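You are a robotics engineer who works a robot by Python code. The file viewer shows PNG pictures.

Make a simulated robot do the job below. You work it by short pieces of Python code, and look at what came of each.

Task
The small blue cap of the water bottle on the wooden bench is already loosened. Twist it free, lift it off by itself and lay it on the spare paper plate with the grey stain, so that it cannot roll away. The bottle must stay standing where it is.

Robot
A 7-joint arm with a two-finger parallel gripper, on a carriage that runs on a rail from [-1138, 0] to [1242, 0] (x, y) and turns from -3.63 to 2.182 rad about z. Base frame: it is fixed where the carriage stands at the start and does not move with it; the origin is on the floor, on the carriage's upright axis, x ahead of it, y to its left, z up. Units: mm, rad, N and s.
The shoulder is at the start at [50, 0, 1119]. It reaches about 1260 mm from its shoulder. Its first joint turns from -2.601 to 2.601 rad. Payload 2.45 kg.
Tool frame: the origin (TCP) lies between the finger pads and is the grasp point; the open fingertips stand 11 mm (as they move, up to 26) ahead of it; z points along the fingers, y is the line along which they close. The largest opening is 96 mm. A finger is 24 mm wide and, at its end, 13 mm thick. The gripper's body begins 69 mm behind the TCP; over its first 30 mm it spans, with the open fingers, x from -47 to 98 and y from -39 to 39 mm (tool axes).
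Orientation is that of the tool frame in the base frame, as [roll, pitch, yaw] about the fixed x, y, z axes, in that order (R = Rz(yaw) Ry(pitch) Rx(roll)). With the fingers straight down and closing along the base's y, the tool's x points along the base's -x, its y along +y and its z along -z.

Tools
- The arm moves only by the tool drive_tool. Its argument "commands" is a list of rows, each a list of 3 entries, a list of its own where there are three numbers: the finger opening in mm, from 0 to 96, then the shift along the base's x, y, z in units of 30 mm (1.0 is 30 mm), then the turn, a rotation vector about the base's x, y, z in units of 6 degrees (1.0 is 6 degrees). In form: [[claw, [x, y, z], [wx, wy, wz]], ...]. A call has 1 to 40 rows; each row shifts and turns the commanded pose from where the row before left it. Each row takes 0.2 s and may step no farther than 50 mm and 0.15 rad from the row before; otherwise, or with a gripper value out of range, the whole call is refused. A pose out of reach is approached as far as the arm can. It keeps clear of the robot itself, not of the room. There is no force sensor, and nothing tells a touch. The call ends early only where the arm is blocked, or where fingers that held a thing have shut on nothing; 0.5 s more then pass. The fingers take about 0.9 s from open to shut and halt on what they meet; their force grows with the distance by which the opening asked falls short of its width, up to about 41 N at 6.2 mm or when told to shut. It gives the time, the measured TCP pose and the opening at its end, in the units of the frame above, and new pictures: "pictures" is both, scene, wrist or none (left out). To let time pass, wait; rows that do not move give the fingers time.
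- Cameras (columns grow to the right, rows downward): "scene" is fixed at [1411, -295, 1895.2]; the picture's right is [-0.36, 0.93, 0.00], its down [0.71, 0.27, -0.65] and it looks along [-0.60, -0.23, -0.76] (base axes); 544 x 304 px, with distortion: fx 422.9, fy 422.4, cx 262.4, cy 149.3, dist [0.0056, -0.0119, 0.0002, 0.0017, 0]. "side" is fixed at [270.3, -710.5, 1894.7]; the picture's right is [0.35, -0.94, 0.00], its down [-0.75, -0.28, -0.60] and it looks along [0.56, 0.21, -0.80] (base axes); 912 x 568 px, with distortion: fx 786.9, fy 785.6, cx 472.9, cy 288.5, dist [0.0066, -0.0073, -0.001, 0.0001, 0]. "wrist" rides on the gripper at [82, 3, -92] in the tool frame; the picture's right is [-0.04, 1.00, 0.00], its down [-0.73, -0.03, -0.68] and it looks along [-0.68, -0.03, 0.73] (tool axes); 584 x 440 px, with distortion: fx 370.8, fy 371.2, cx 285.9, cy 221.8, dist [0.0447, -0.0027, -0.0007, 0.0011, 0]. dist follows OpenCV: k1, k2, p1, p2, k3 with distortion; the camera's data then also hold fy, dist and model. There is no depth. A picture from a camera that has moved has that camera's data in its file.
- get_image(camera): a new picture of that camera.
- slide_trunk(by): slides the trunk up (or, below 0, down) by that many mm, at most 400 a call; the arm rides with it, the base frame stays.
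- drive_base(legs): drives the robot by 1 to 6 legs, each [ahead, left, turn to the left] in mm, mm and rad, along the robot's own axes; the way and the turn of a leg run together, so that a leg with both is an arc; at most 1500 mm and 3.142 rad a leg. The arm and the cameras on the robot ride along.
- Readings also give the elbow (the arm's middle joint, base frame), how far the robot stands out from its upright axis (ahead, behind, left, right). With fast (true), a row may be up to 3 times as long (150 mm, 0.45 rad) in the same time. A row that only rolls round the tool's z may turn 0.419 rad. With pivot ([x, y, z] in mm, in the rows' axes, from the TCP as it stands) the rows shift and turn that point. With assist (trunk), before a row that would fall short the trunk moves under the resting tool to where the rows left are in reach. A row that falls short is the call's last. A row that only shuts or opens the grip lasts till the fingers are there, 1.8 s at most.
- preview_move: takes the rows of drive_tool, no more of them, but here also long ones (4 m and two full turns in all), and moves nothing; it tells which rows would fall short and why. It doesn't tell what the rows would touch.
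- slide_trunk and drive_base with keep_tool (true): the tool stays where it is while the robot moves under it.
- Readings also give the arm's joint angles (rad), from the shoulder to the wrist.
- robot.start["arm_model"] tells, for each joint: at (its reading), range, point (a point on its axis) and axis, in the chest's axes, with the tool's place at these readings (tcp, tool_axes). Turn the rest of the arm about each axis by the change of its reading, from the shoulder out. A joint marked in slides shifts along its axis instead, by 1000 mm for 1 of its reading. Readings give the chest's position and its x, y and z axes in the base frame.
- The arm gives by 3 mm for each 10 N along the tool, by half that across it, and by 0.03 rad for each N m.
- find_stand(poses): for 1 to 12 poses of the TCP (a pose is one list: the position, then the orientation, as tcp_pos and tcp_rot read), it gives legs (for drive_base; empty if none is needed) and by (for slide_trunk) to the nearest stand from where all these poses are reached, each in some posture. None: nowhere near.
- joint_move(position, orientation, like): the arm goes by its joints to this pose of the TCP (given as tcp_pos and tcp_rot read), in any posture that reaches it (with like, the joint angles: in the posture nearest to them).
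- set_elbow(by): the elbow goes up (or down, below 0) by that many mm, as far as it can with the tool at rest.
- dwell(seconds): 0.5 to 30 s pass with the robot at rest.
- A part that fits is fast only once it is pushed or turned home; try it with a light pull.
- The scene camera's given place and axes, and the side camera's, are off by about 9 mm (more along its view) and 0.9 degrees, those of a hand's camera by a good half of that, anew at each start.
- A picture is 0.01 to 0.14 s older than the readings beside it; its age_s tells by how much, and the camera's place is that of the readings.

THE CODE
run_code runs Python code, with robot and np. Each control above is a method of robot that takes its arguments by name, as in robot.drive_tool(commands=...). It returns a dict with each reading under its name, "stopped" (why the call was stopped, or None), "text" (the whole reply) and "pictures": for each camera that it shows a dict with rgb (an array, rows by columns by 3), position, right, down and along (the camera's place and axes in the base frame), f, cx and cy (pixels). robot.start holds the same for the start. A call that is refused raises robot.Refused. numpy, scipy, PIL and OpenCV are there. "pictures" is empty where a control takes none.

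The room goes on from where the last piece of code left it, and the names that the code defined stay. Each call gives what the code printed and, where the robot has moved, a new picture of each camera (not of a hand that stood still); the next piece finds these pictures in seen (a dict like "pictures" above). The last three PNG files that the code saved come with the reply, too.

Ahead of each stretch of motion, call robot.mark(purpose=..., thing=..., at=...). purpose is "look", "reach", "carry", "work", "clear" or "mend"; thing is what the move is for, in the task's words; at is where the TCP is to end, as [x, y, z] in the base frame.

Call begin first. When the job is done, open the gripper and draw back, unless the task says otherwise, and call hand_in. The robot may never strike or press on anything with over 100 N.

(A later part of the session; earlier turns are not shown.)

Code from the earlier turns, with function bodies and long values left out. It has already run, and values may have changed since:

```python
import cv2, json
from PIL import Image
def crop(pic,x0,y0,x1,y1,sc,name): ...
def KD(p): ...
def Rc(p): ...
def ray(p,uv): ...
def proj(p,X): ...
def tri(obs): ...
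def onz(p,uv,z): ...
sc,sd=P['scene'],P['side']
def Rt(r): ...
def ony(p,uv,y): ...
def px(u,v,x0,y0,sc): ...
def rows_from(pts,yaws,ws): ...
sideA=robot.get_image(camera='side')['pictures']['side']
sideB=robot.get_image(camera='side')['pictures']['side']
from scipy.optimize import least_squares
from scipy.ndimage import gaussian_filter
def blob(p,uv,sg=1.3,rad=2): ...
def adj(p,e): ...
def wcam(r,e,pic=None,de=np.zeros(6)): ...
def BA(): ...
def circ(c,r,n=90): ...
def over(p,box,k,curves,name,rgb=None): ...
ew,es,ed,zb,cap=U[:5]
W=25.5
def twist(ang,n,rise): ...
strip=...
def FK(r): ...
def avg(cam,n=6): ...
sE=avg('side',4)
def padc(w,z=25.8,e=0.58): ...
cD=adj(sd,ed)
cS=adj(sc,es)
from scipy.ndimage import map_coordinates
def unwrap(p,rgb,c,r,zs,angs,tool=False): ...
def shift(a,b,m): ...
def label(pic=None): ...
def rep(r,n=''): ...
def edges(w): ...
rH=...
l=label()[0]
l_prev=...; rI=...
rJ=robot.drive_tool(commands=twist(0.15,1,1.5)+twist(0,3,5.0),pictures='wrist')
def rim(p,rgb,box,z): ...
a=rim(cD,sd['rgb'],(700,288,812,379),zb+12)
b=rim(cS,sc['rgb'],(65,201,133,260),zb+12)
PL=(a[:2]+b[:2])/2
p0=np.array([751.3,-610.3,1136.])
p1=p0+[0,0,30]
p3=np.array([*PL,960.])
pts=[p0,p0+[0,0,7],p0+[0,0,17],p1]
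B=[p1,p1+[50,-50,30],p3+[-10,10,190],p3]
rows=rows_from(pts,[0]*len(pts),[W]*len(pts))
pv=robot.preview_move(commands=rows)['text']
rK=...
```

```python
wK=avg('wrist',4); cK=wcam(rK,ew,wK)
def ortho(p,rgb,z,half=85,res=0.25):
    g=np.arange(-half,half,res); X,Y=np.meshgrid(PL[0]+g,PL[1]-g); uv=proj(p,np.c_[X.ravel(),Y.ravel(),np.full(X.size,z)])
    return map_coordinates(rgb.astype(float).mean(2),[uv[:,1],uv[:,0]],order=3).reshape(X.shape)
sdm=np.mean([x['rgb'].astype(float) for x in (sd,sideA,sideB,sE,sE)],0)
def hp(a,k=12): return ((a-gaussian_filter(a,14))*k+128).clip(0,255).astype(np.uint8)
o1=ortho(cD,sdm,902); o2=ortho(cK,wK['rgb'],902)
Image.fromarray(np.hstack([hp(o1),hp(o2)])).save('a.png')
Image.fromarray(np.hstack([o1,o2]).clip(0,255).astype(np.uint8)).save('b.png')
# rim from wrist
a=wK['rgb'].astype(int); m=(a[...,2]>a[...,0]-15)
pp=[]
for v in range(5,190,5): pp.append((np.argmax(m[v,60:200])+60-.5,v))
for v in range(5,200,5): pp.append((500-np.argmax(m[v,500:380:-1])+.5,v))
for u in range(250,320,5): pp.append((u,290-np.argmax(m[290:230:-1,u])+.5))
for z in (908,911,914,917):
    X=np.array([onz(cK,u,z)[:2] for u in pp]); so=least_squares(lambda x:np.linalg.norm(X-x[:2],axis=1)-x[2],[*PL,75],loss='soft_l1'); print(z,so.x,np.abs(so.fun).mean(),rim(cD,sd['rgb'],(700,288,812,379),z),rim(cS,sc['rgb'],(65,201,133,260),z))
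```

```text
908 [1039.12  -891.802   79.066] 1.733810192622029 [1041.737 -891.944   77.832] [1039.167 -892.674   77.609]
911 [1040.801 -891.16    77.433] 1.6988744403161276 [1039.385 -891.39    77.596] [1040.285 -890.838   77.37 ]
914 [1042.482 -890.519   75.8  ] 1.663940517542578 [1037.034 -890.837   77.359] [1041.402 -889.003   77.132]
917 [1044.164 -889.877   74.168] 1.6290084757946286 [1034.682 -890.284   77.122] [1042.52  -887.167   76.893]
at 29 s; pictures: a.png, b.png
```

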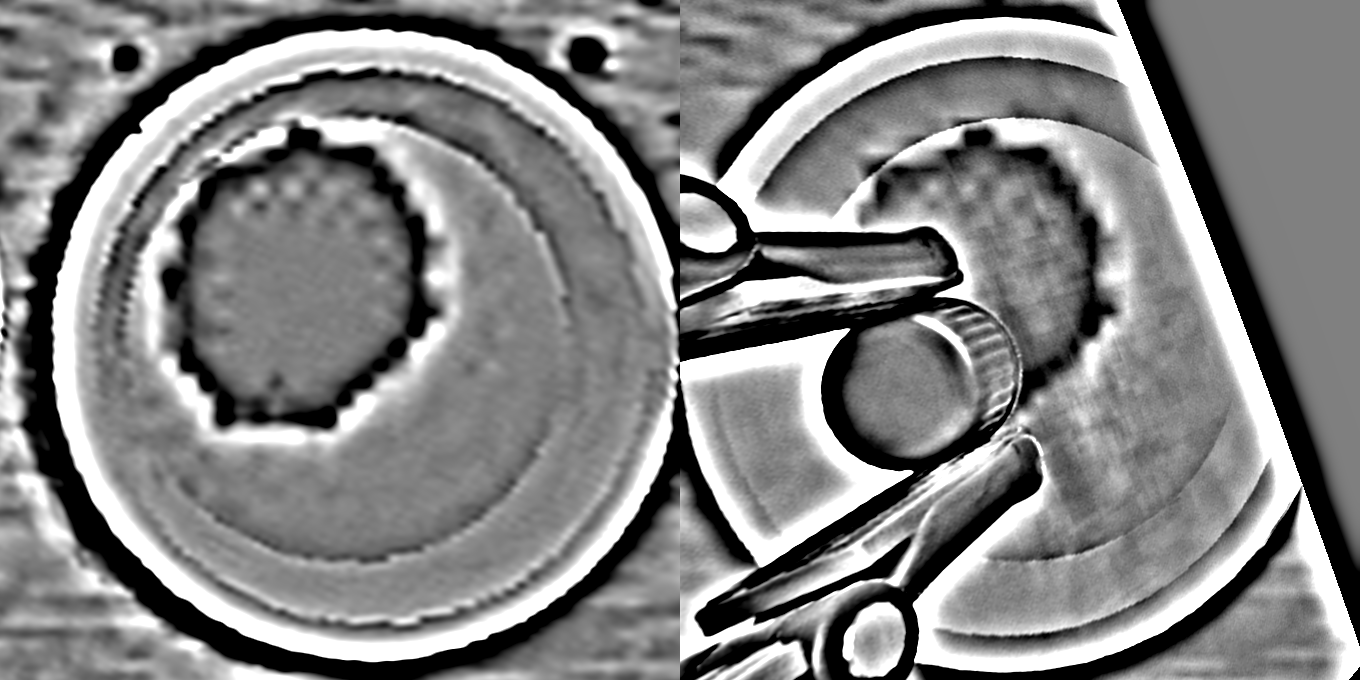

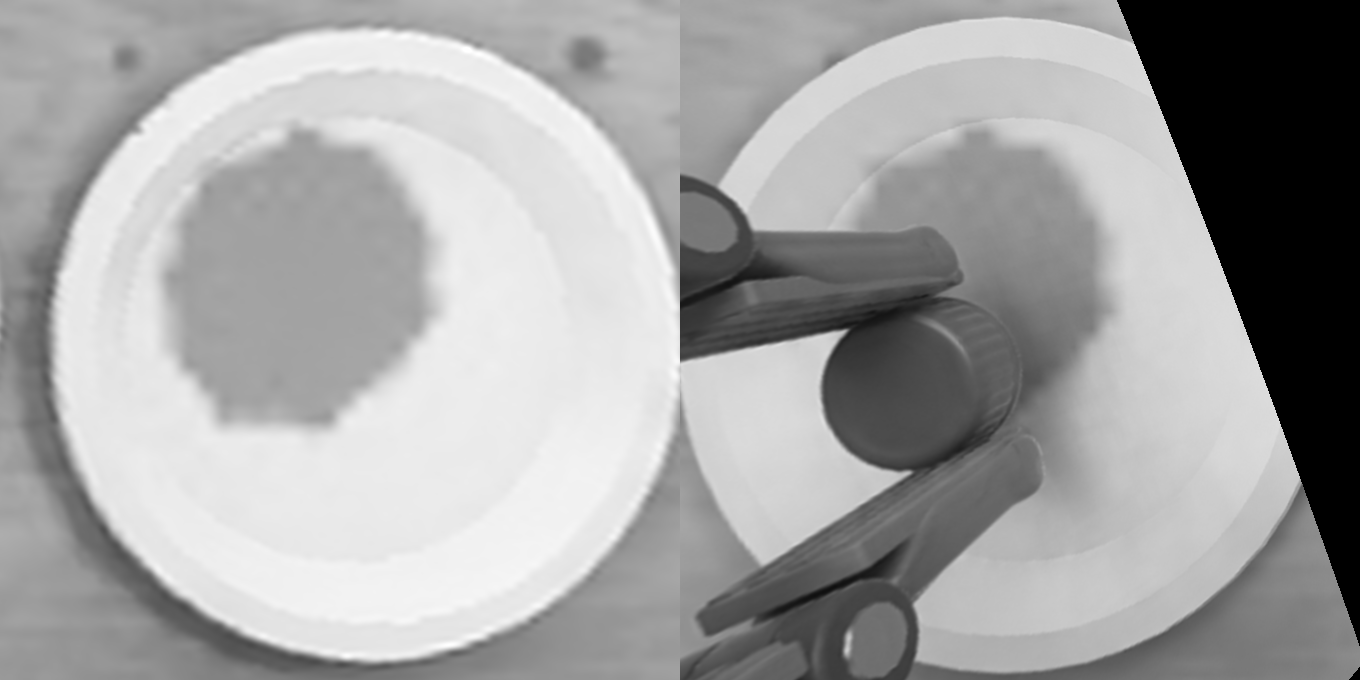

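```python
robot.mark(purpose="carry",thing="small blue cap to the paper plate with the grey stain",at=[1040.5,-892,928.3])
rL=robot.drive_tool(commands=[[W,[0,0,-d/30],[0,0,0]] for d in (12,9,5,3,1.6)],pictures='wrist'); rep(rL)
sL=robot.get_image(camera='side')['pictures']['side']
crop(sL,695,270,820,385,8,'a.png'); crop(rL['pictures']['wrist'],170,80,400,290,5,'b.png')
```

```text
None tcp [1042.0, -890.5, 930.7] fk [1040.6 -890.8  930.5] rot [3.14, 0.003, 0.407] w 31.5 q [1.197, 1.527, 0.271, 0.225, -0.002, -1.525, 1.534] label (np.float64(191.5), np.float64(5.9))
at 31 s; pictures: scene, wrist, side, a.png, b.png
```

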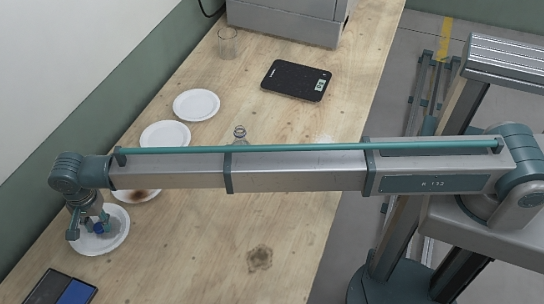

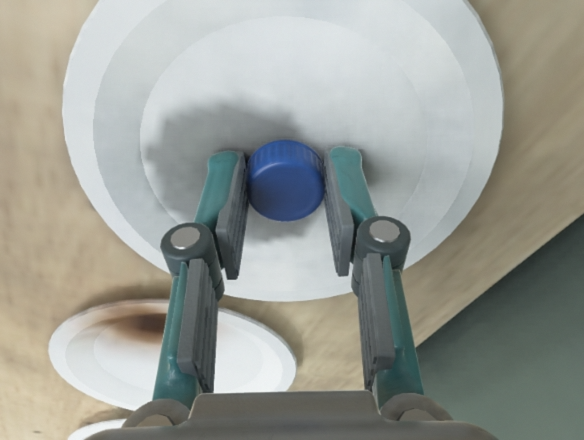

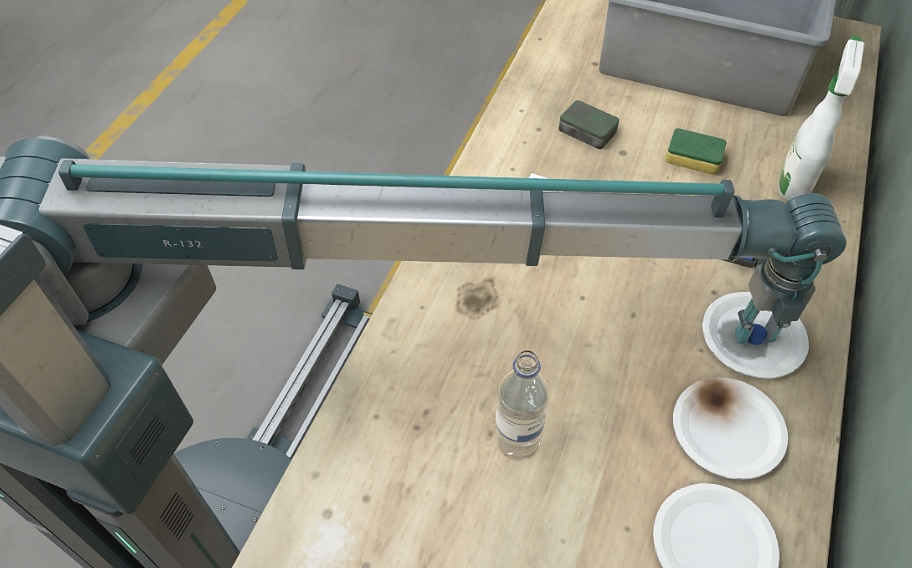

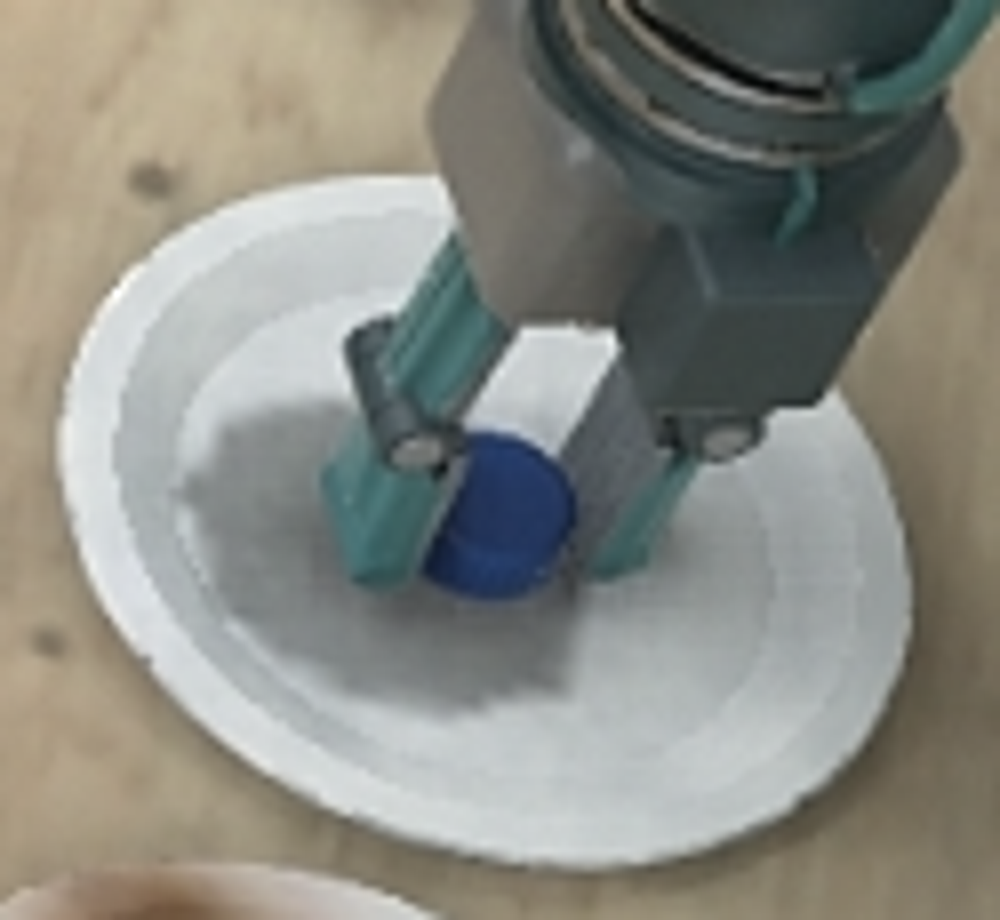

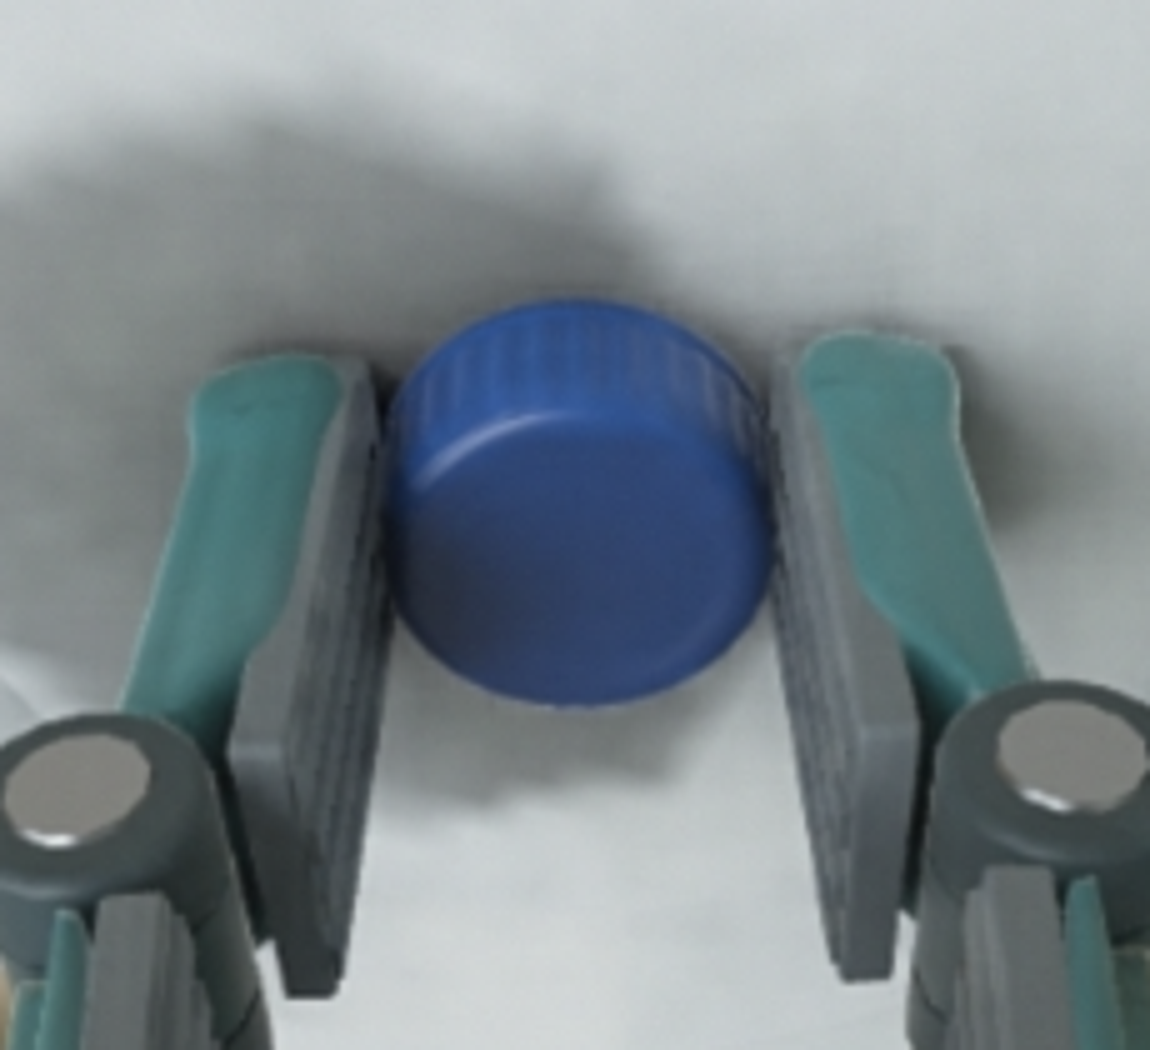

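```python
robot.mark(purpose="clear",thing="small blue cap on the paper plate",at=[1012,-818,1100])
Z=[0,0,0]
rows=[[W,[0,0,1.6/30],Z],[48,Z,Z],[48,[0,0,12/30],Z],[70,[0,0,25/30],Z],[90,[-3/30,8/30,35/30],Z],[90,[-7/30,18/30,38/30],Z],[90,[-9/30,23/30,32/30],Z],[90,[-7/30,18/30,20/30],Z],[90,[-3/30,7/30,8/30],Z]]
rM=robot.drive_tool(commands=rows,pictures='both'); rep(rM)
sM=robot.get_image(camera='side')['pictures']['side']
strip([sd,sM],(470,260,830,490),2,'a.png'); crop(sM,695,270,820,385,7,'b.png'); strip([sc,rM['pictures']['scene']],(50,80,290,270),3,'c.png')
```

```text
None tcp [1013.9, -815.3, 1100.0] fk [1011.7 -816.4 1100. ] rot [3.14, 0.003, 0.407] w 89.9 q [1.197, 1.716, 0.234, 0.19, -0.002, -1.712, 1.534] label (np.float64(191.5), np.float64(5.9))
at 33 s; pictures: scene, wrist, side, a.png, b.png, c.png
```

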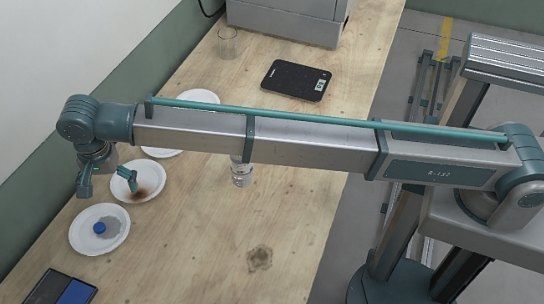

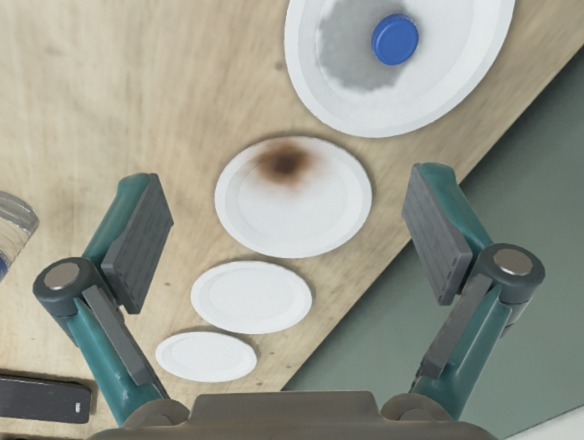

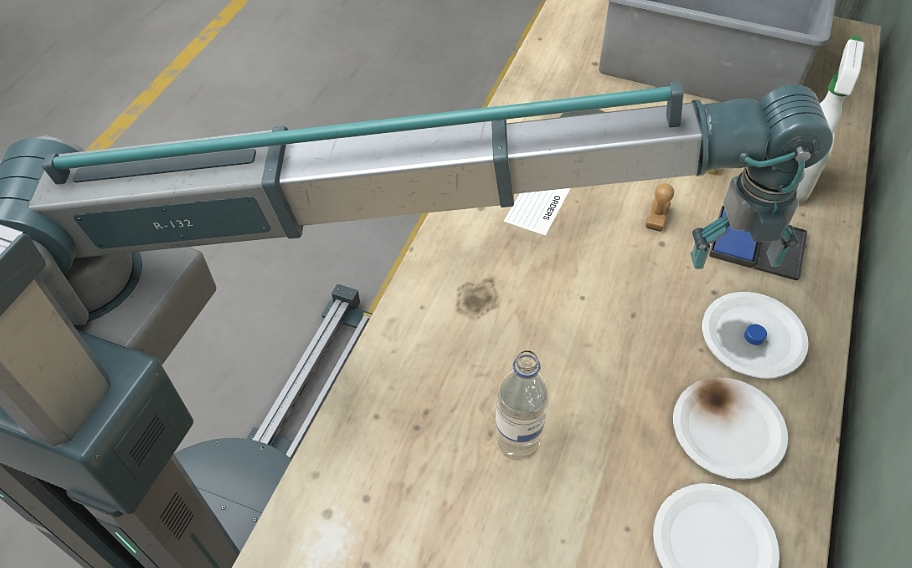

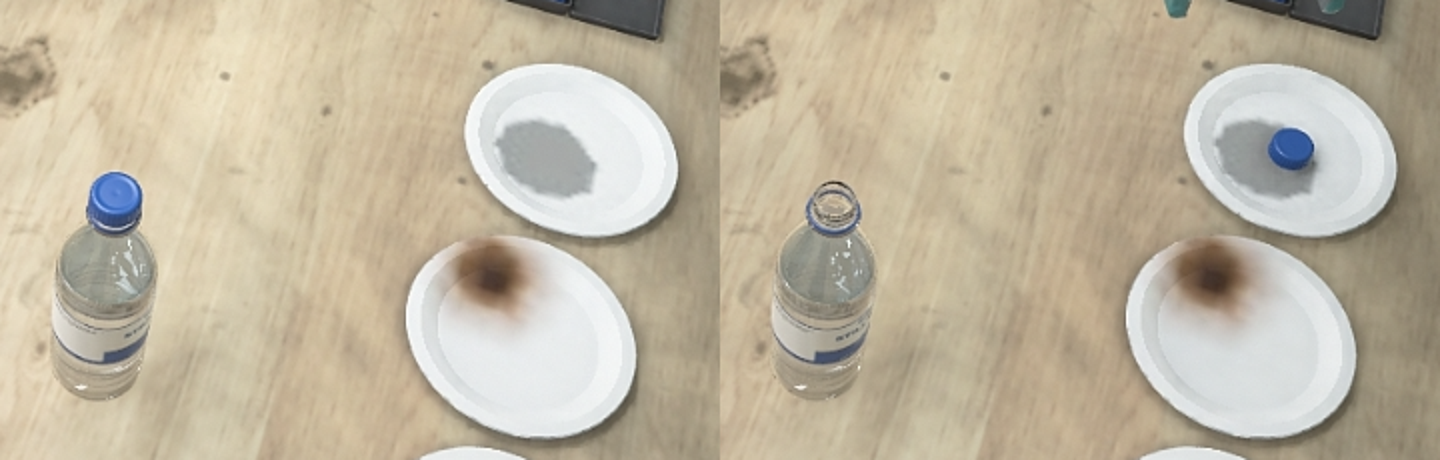

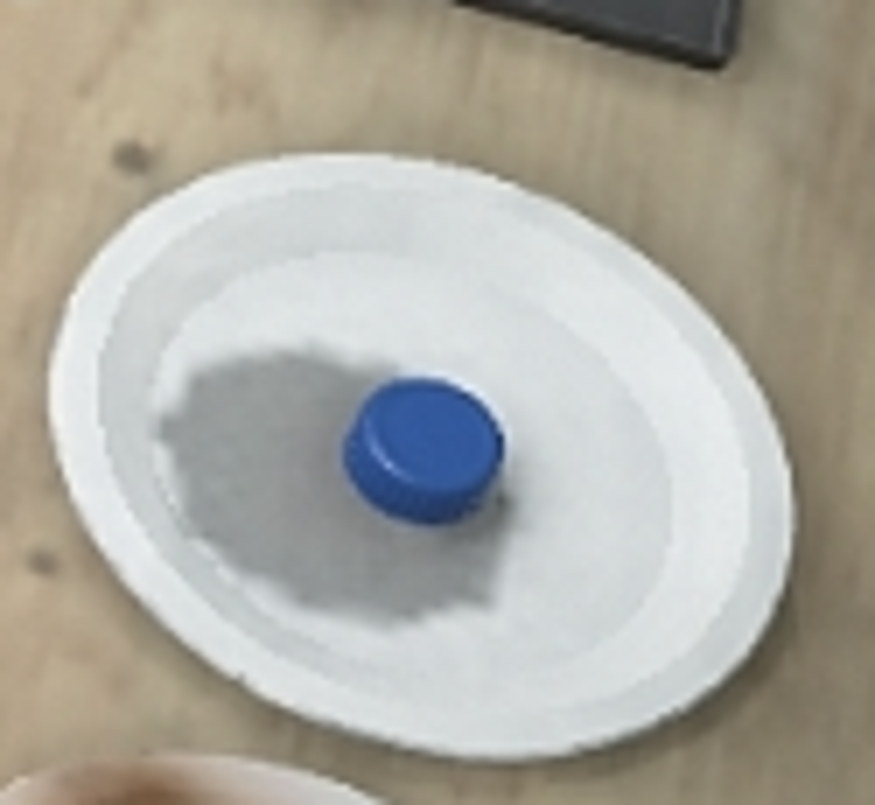

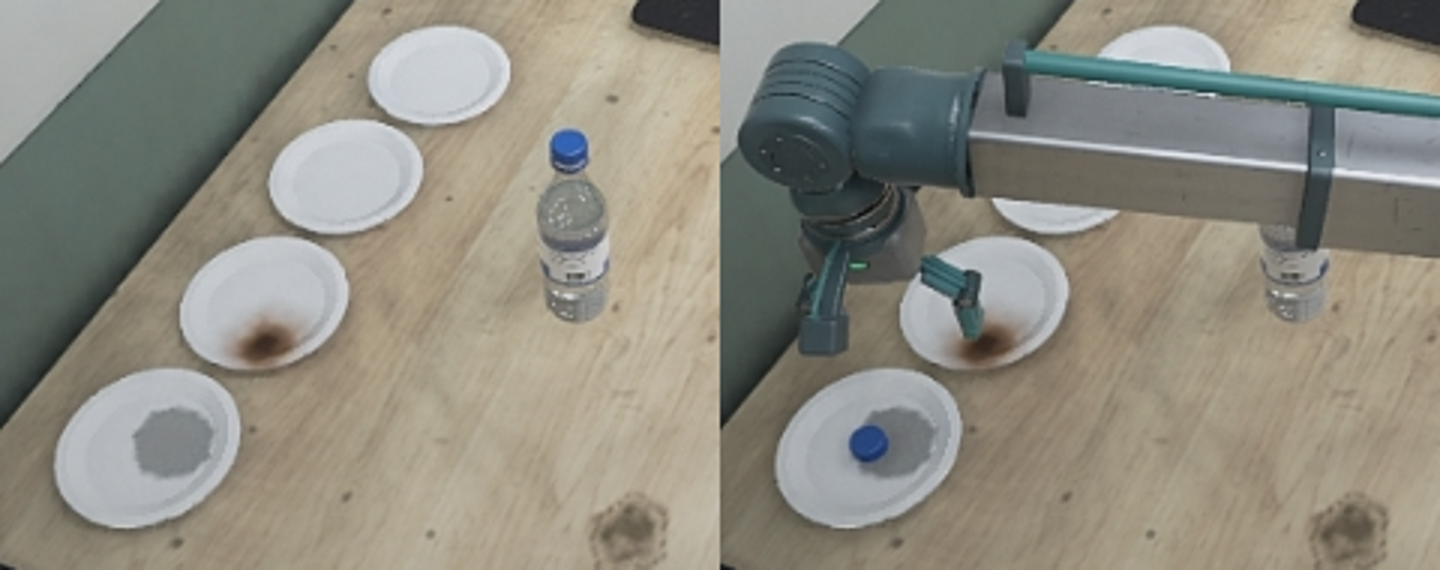

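Request:
hand_in()

```text
Handed in.
```

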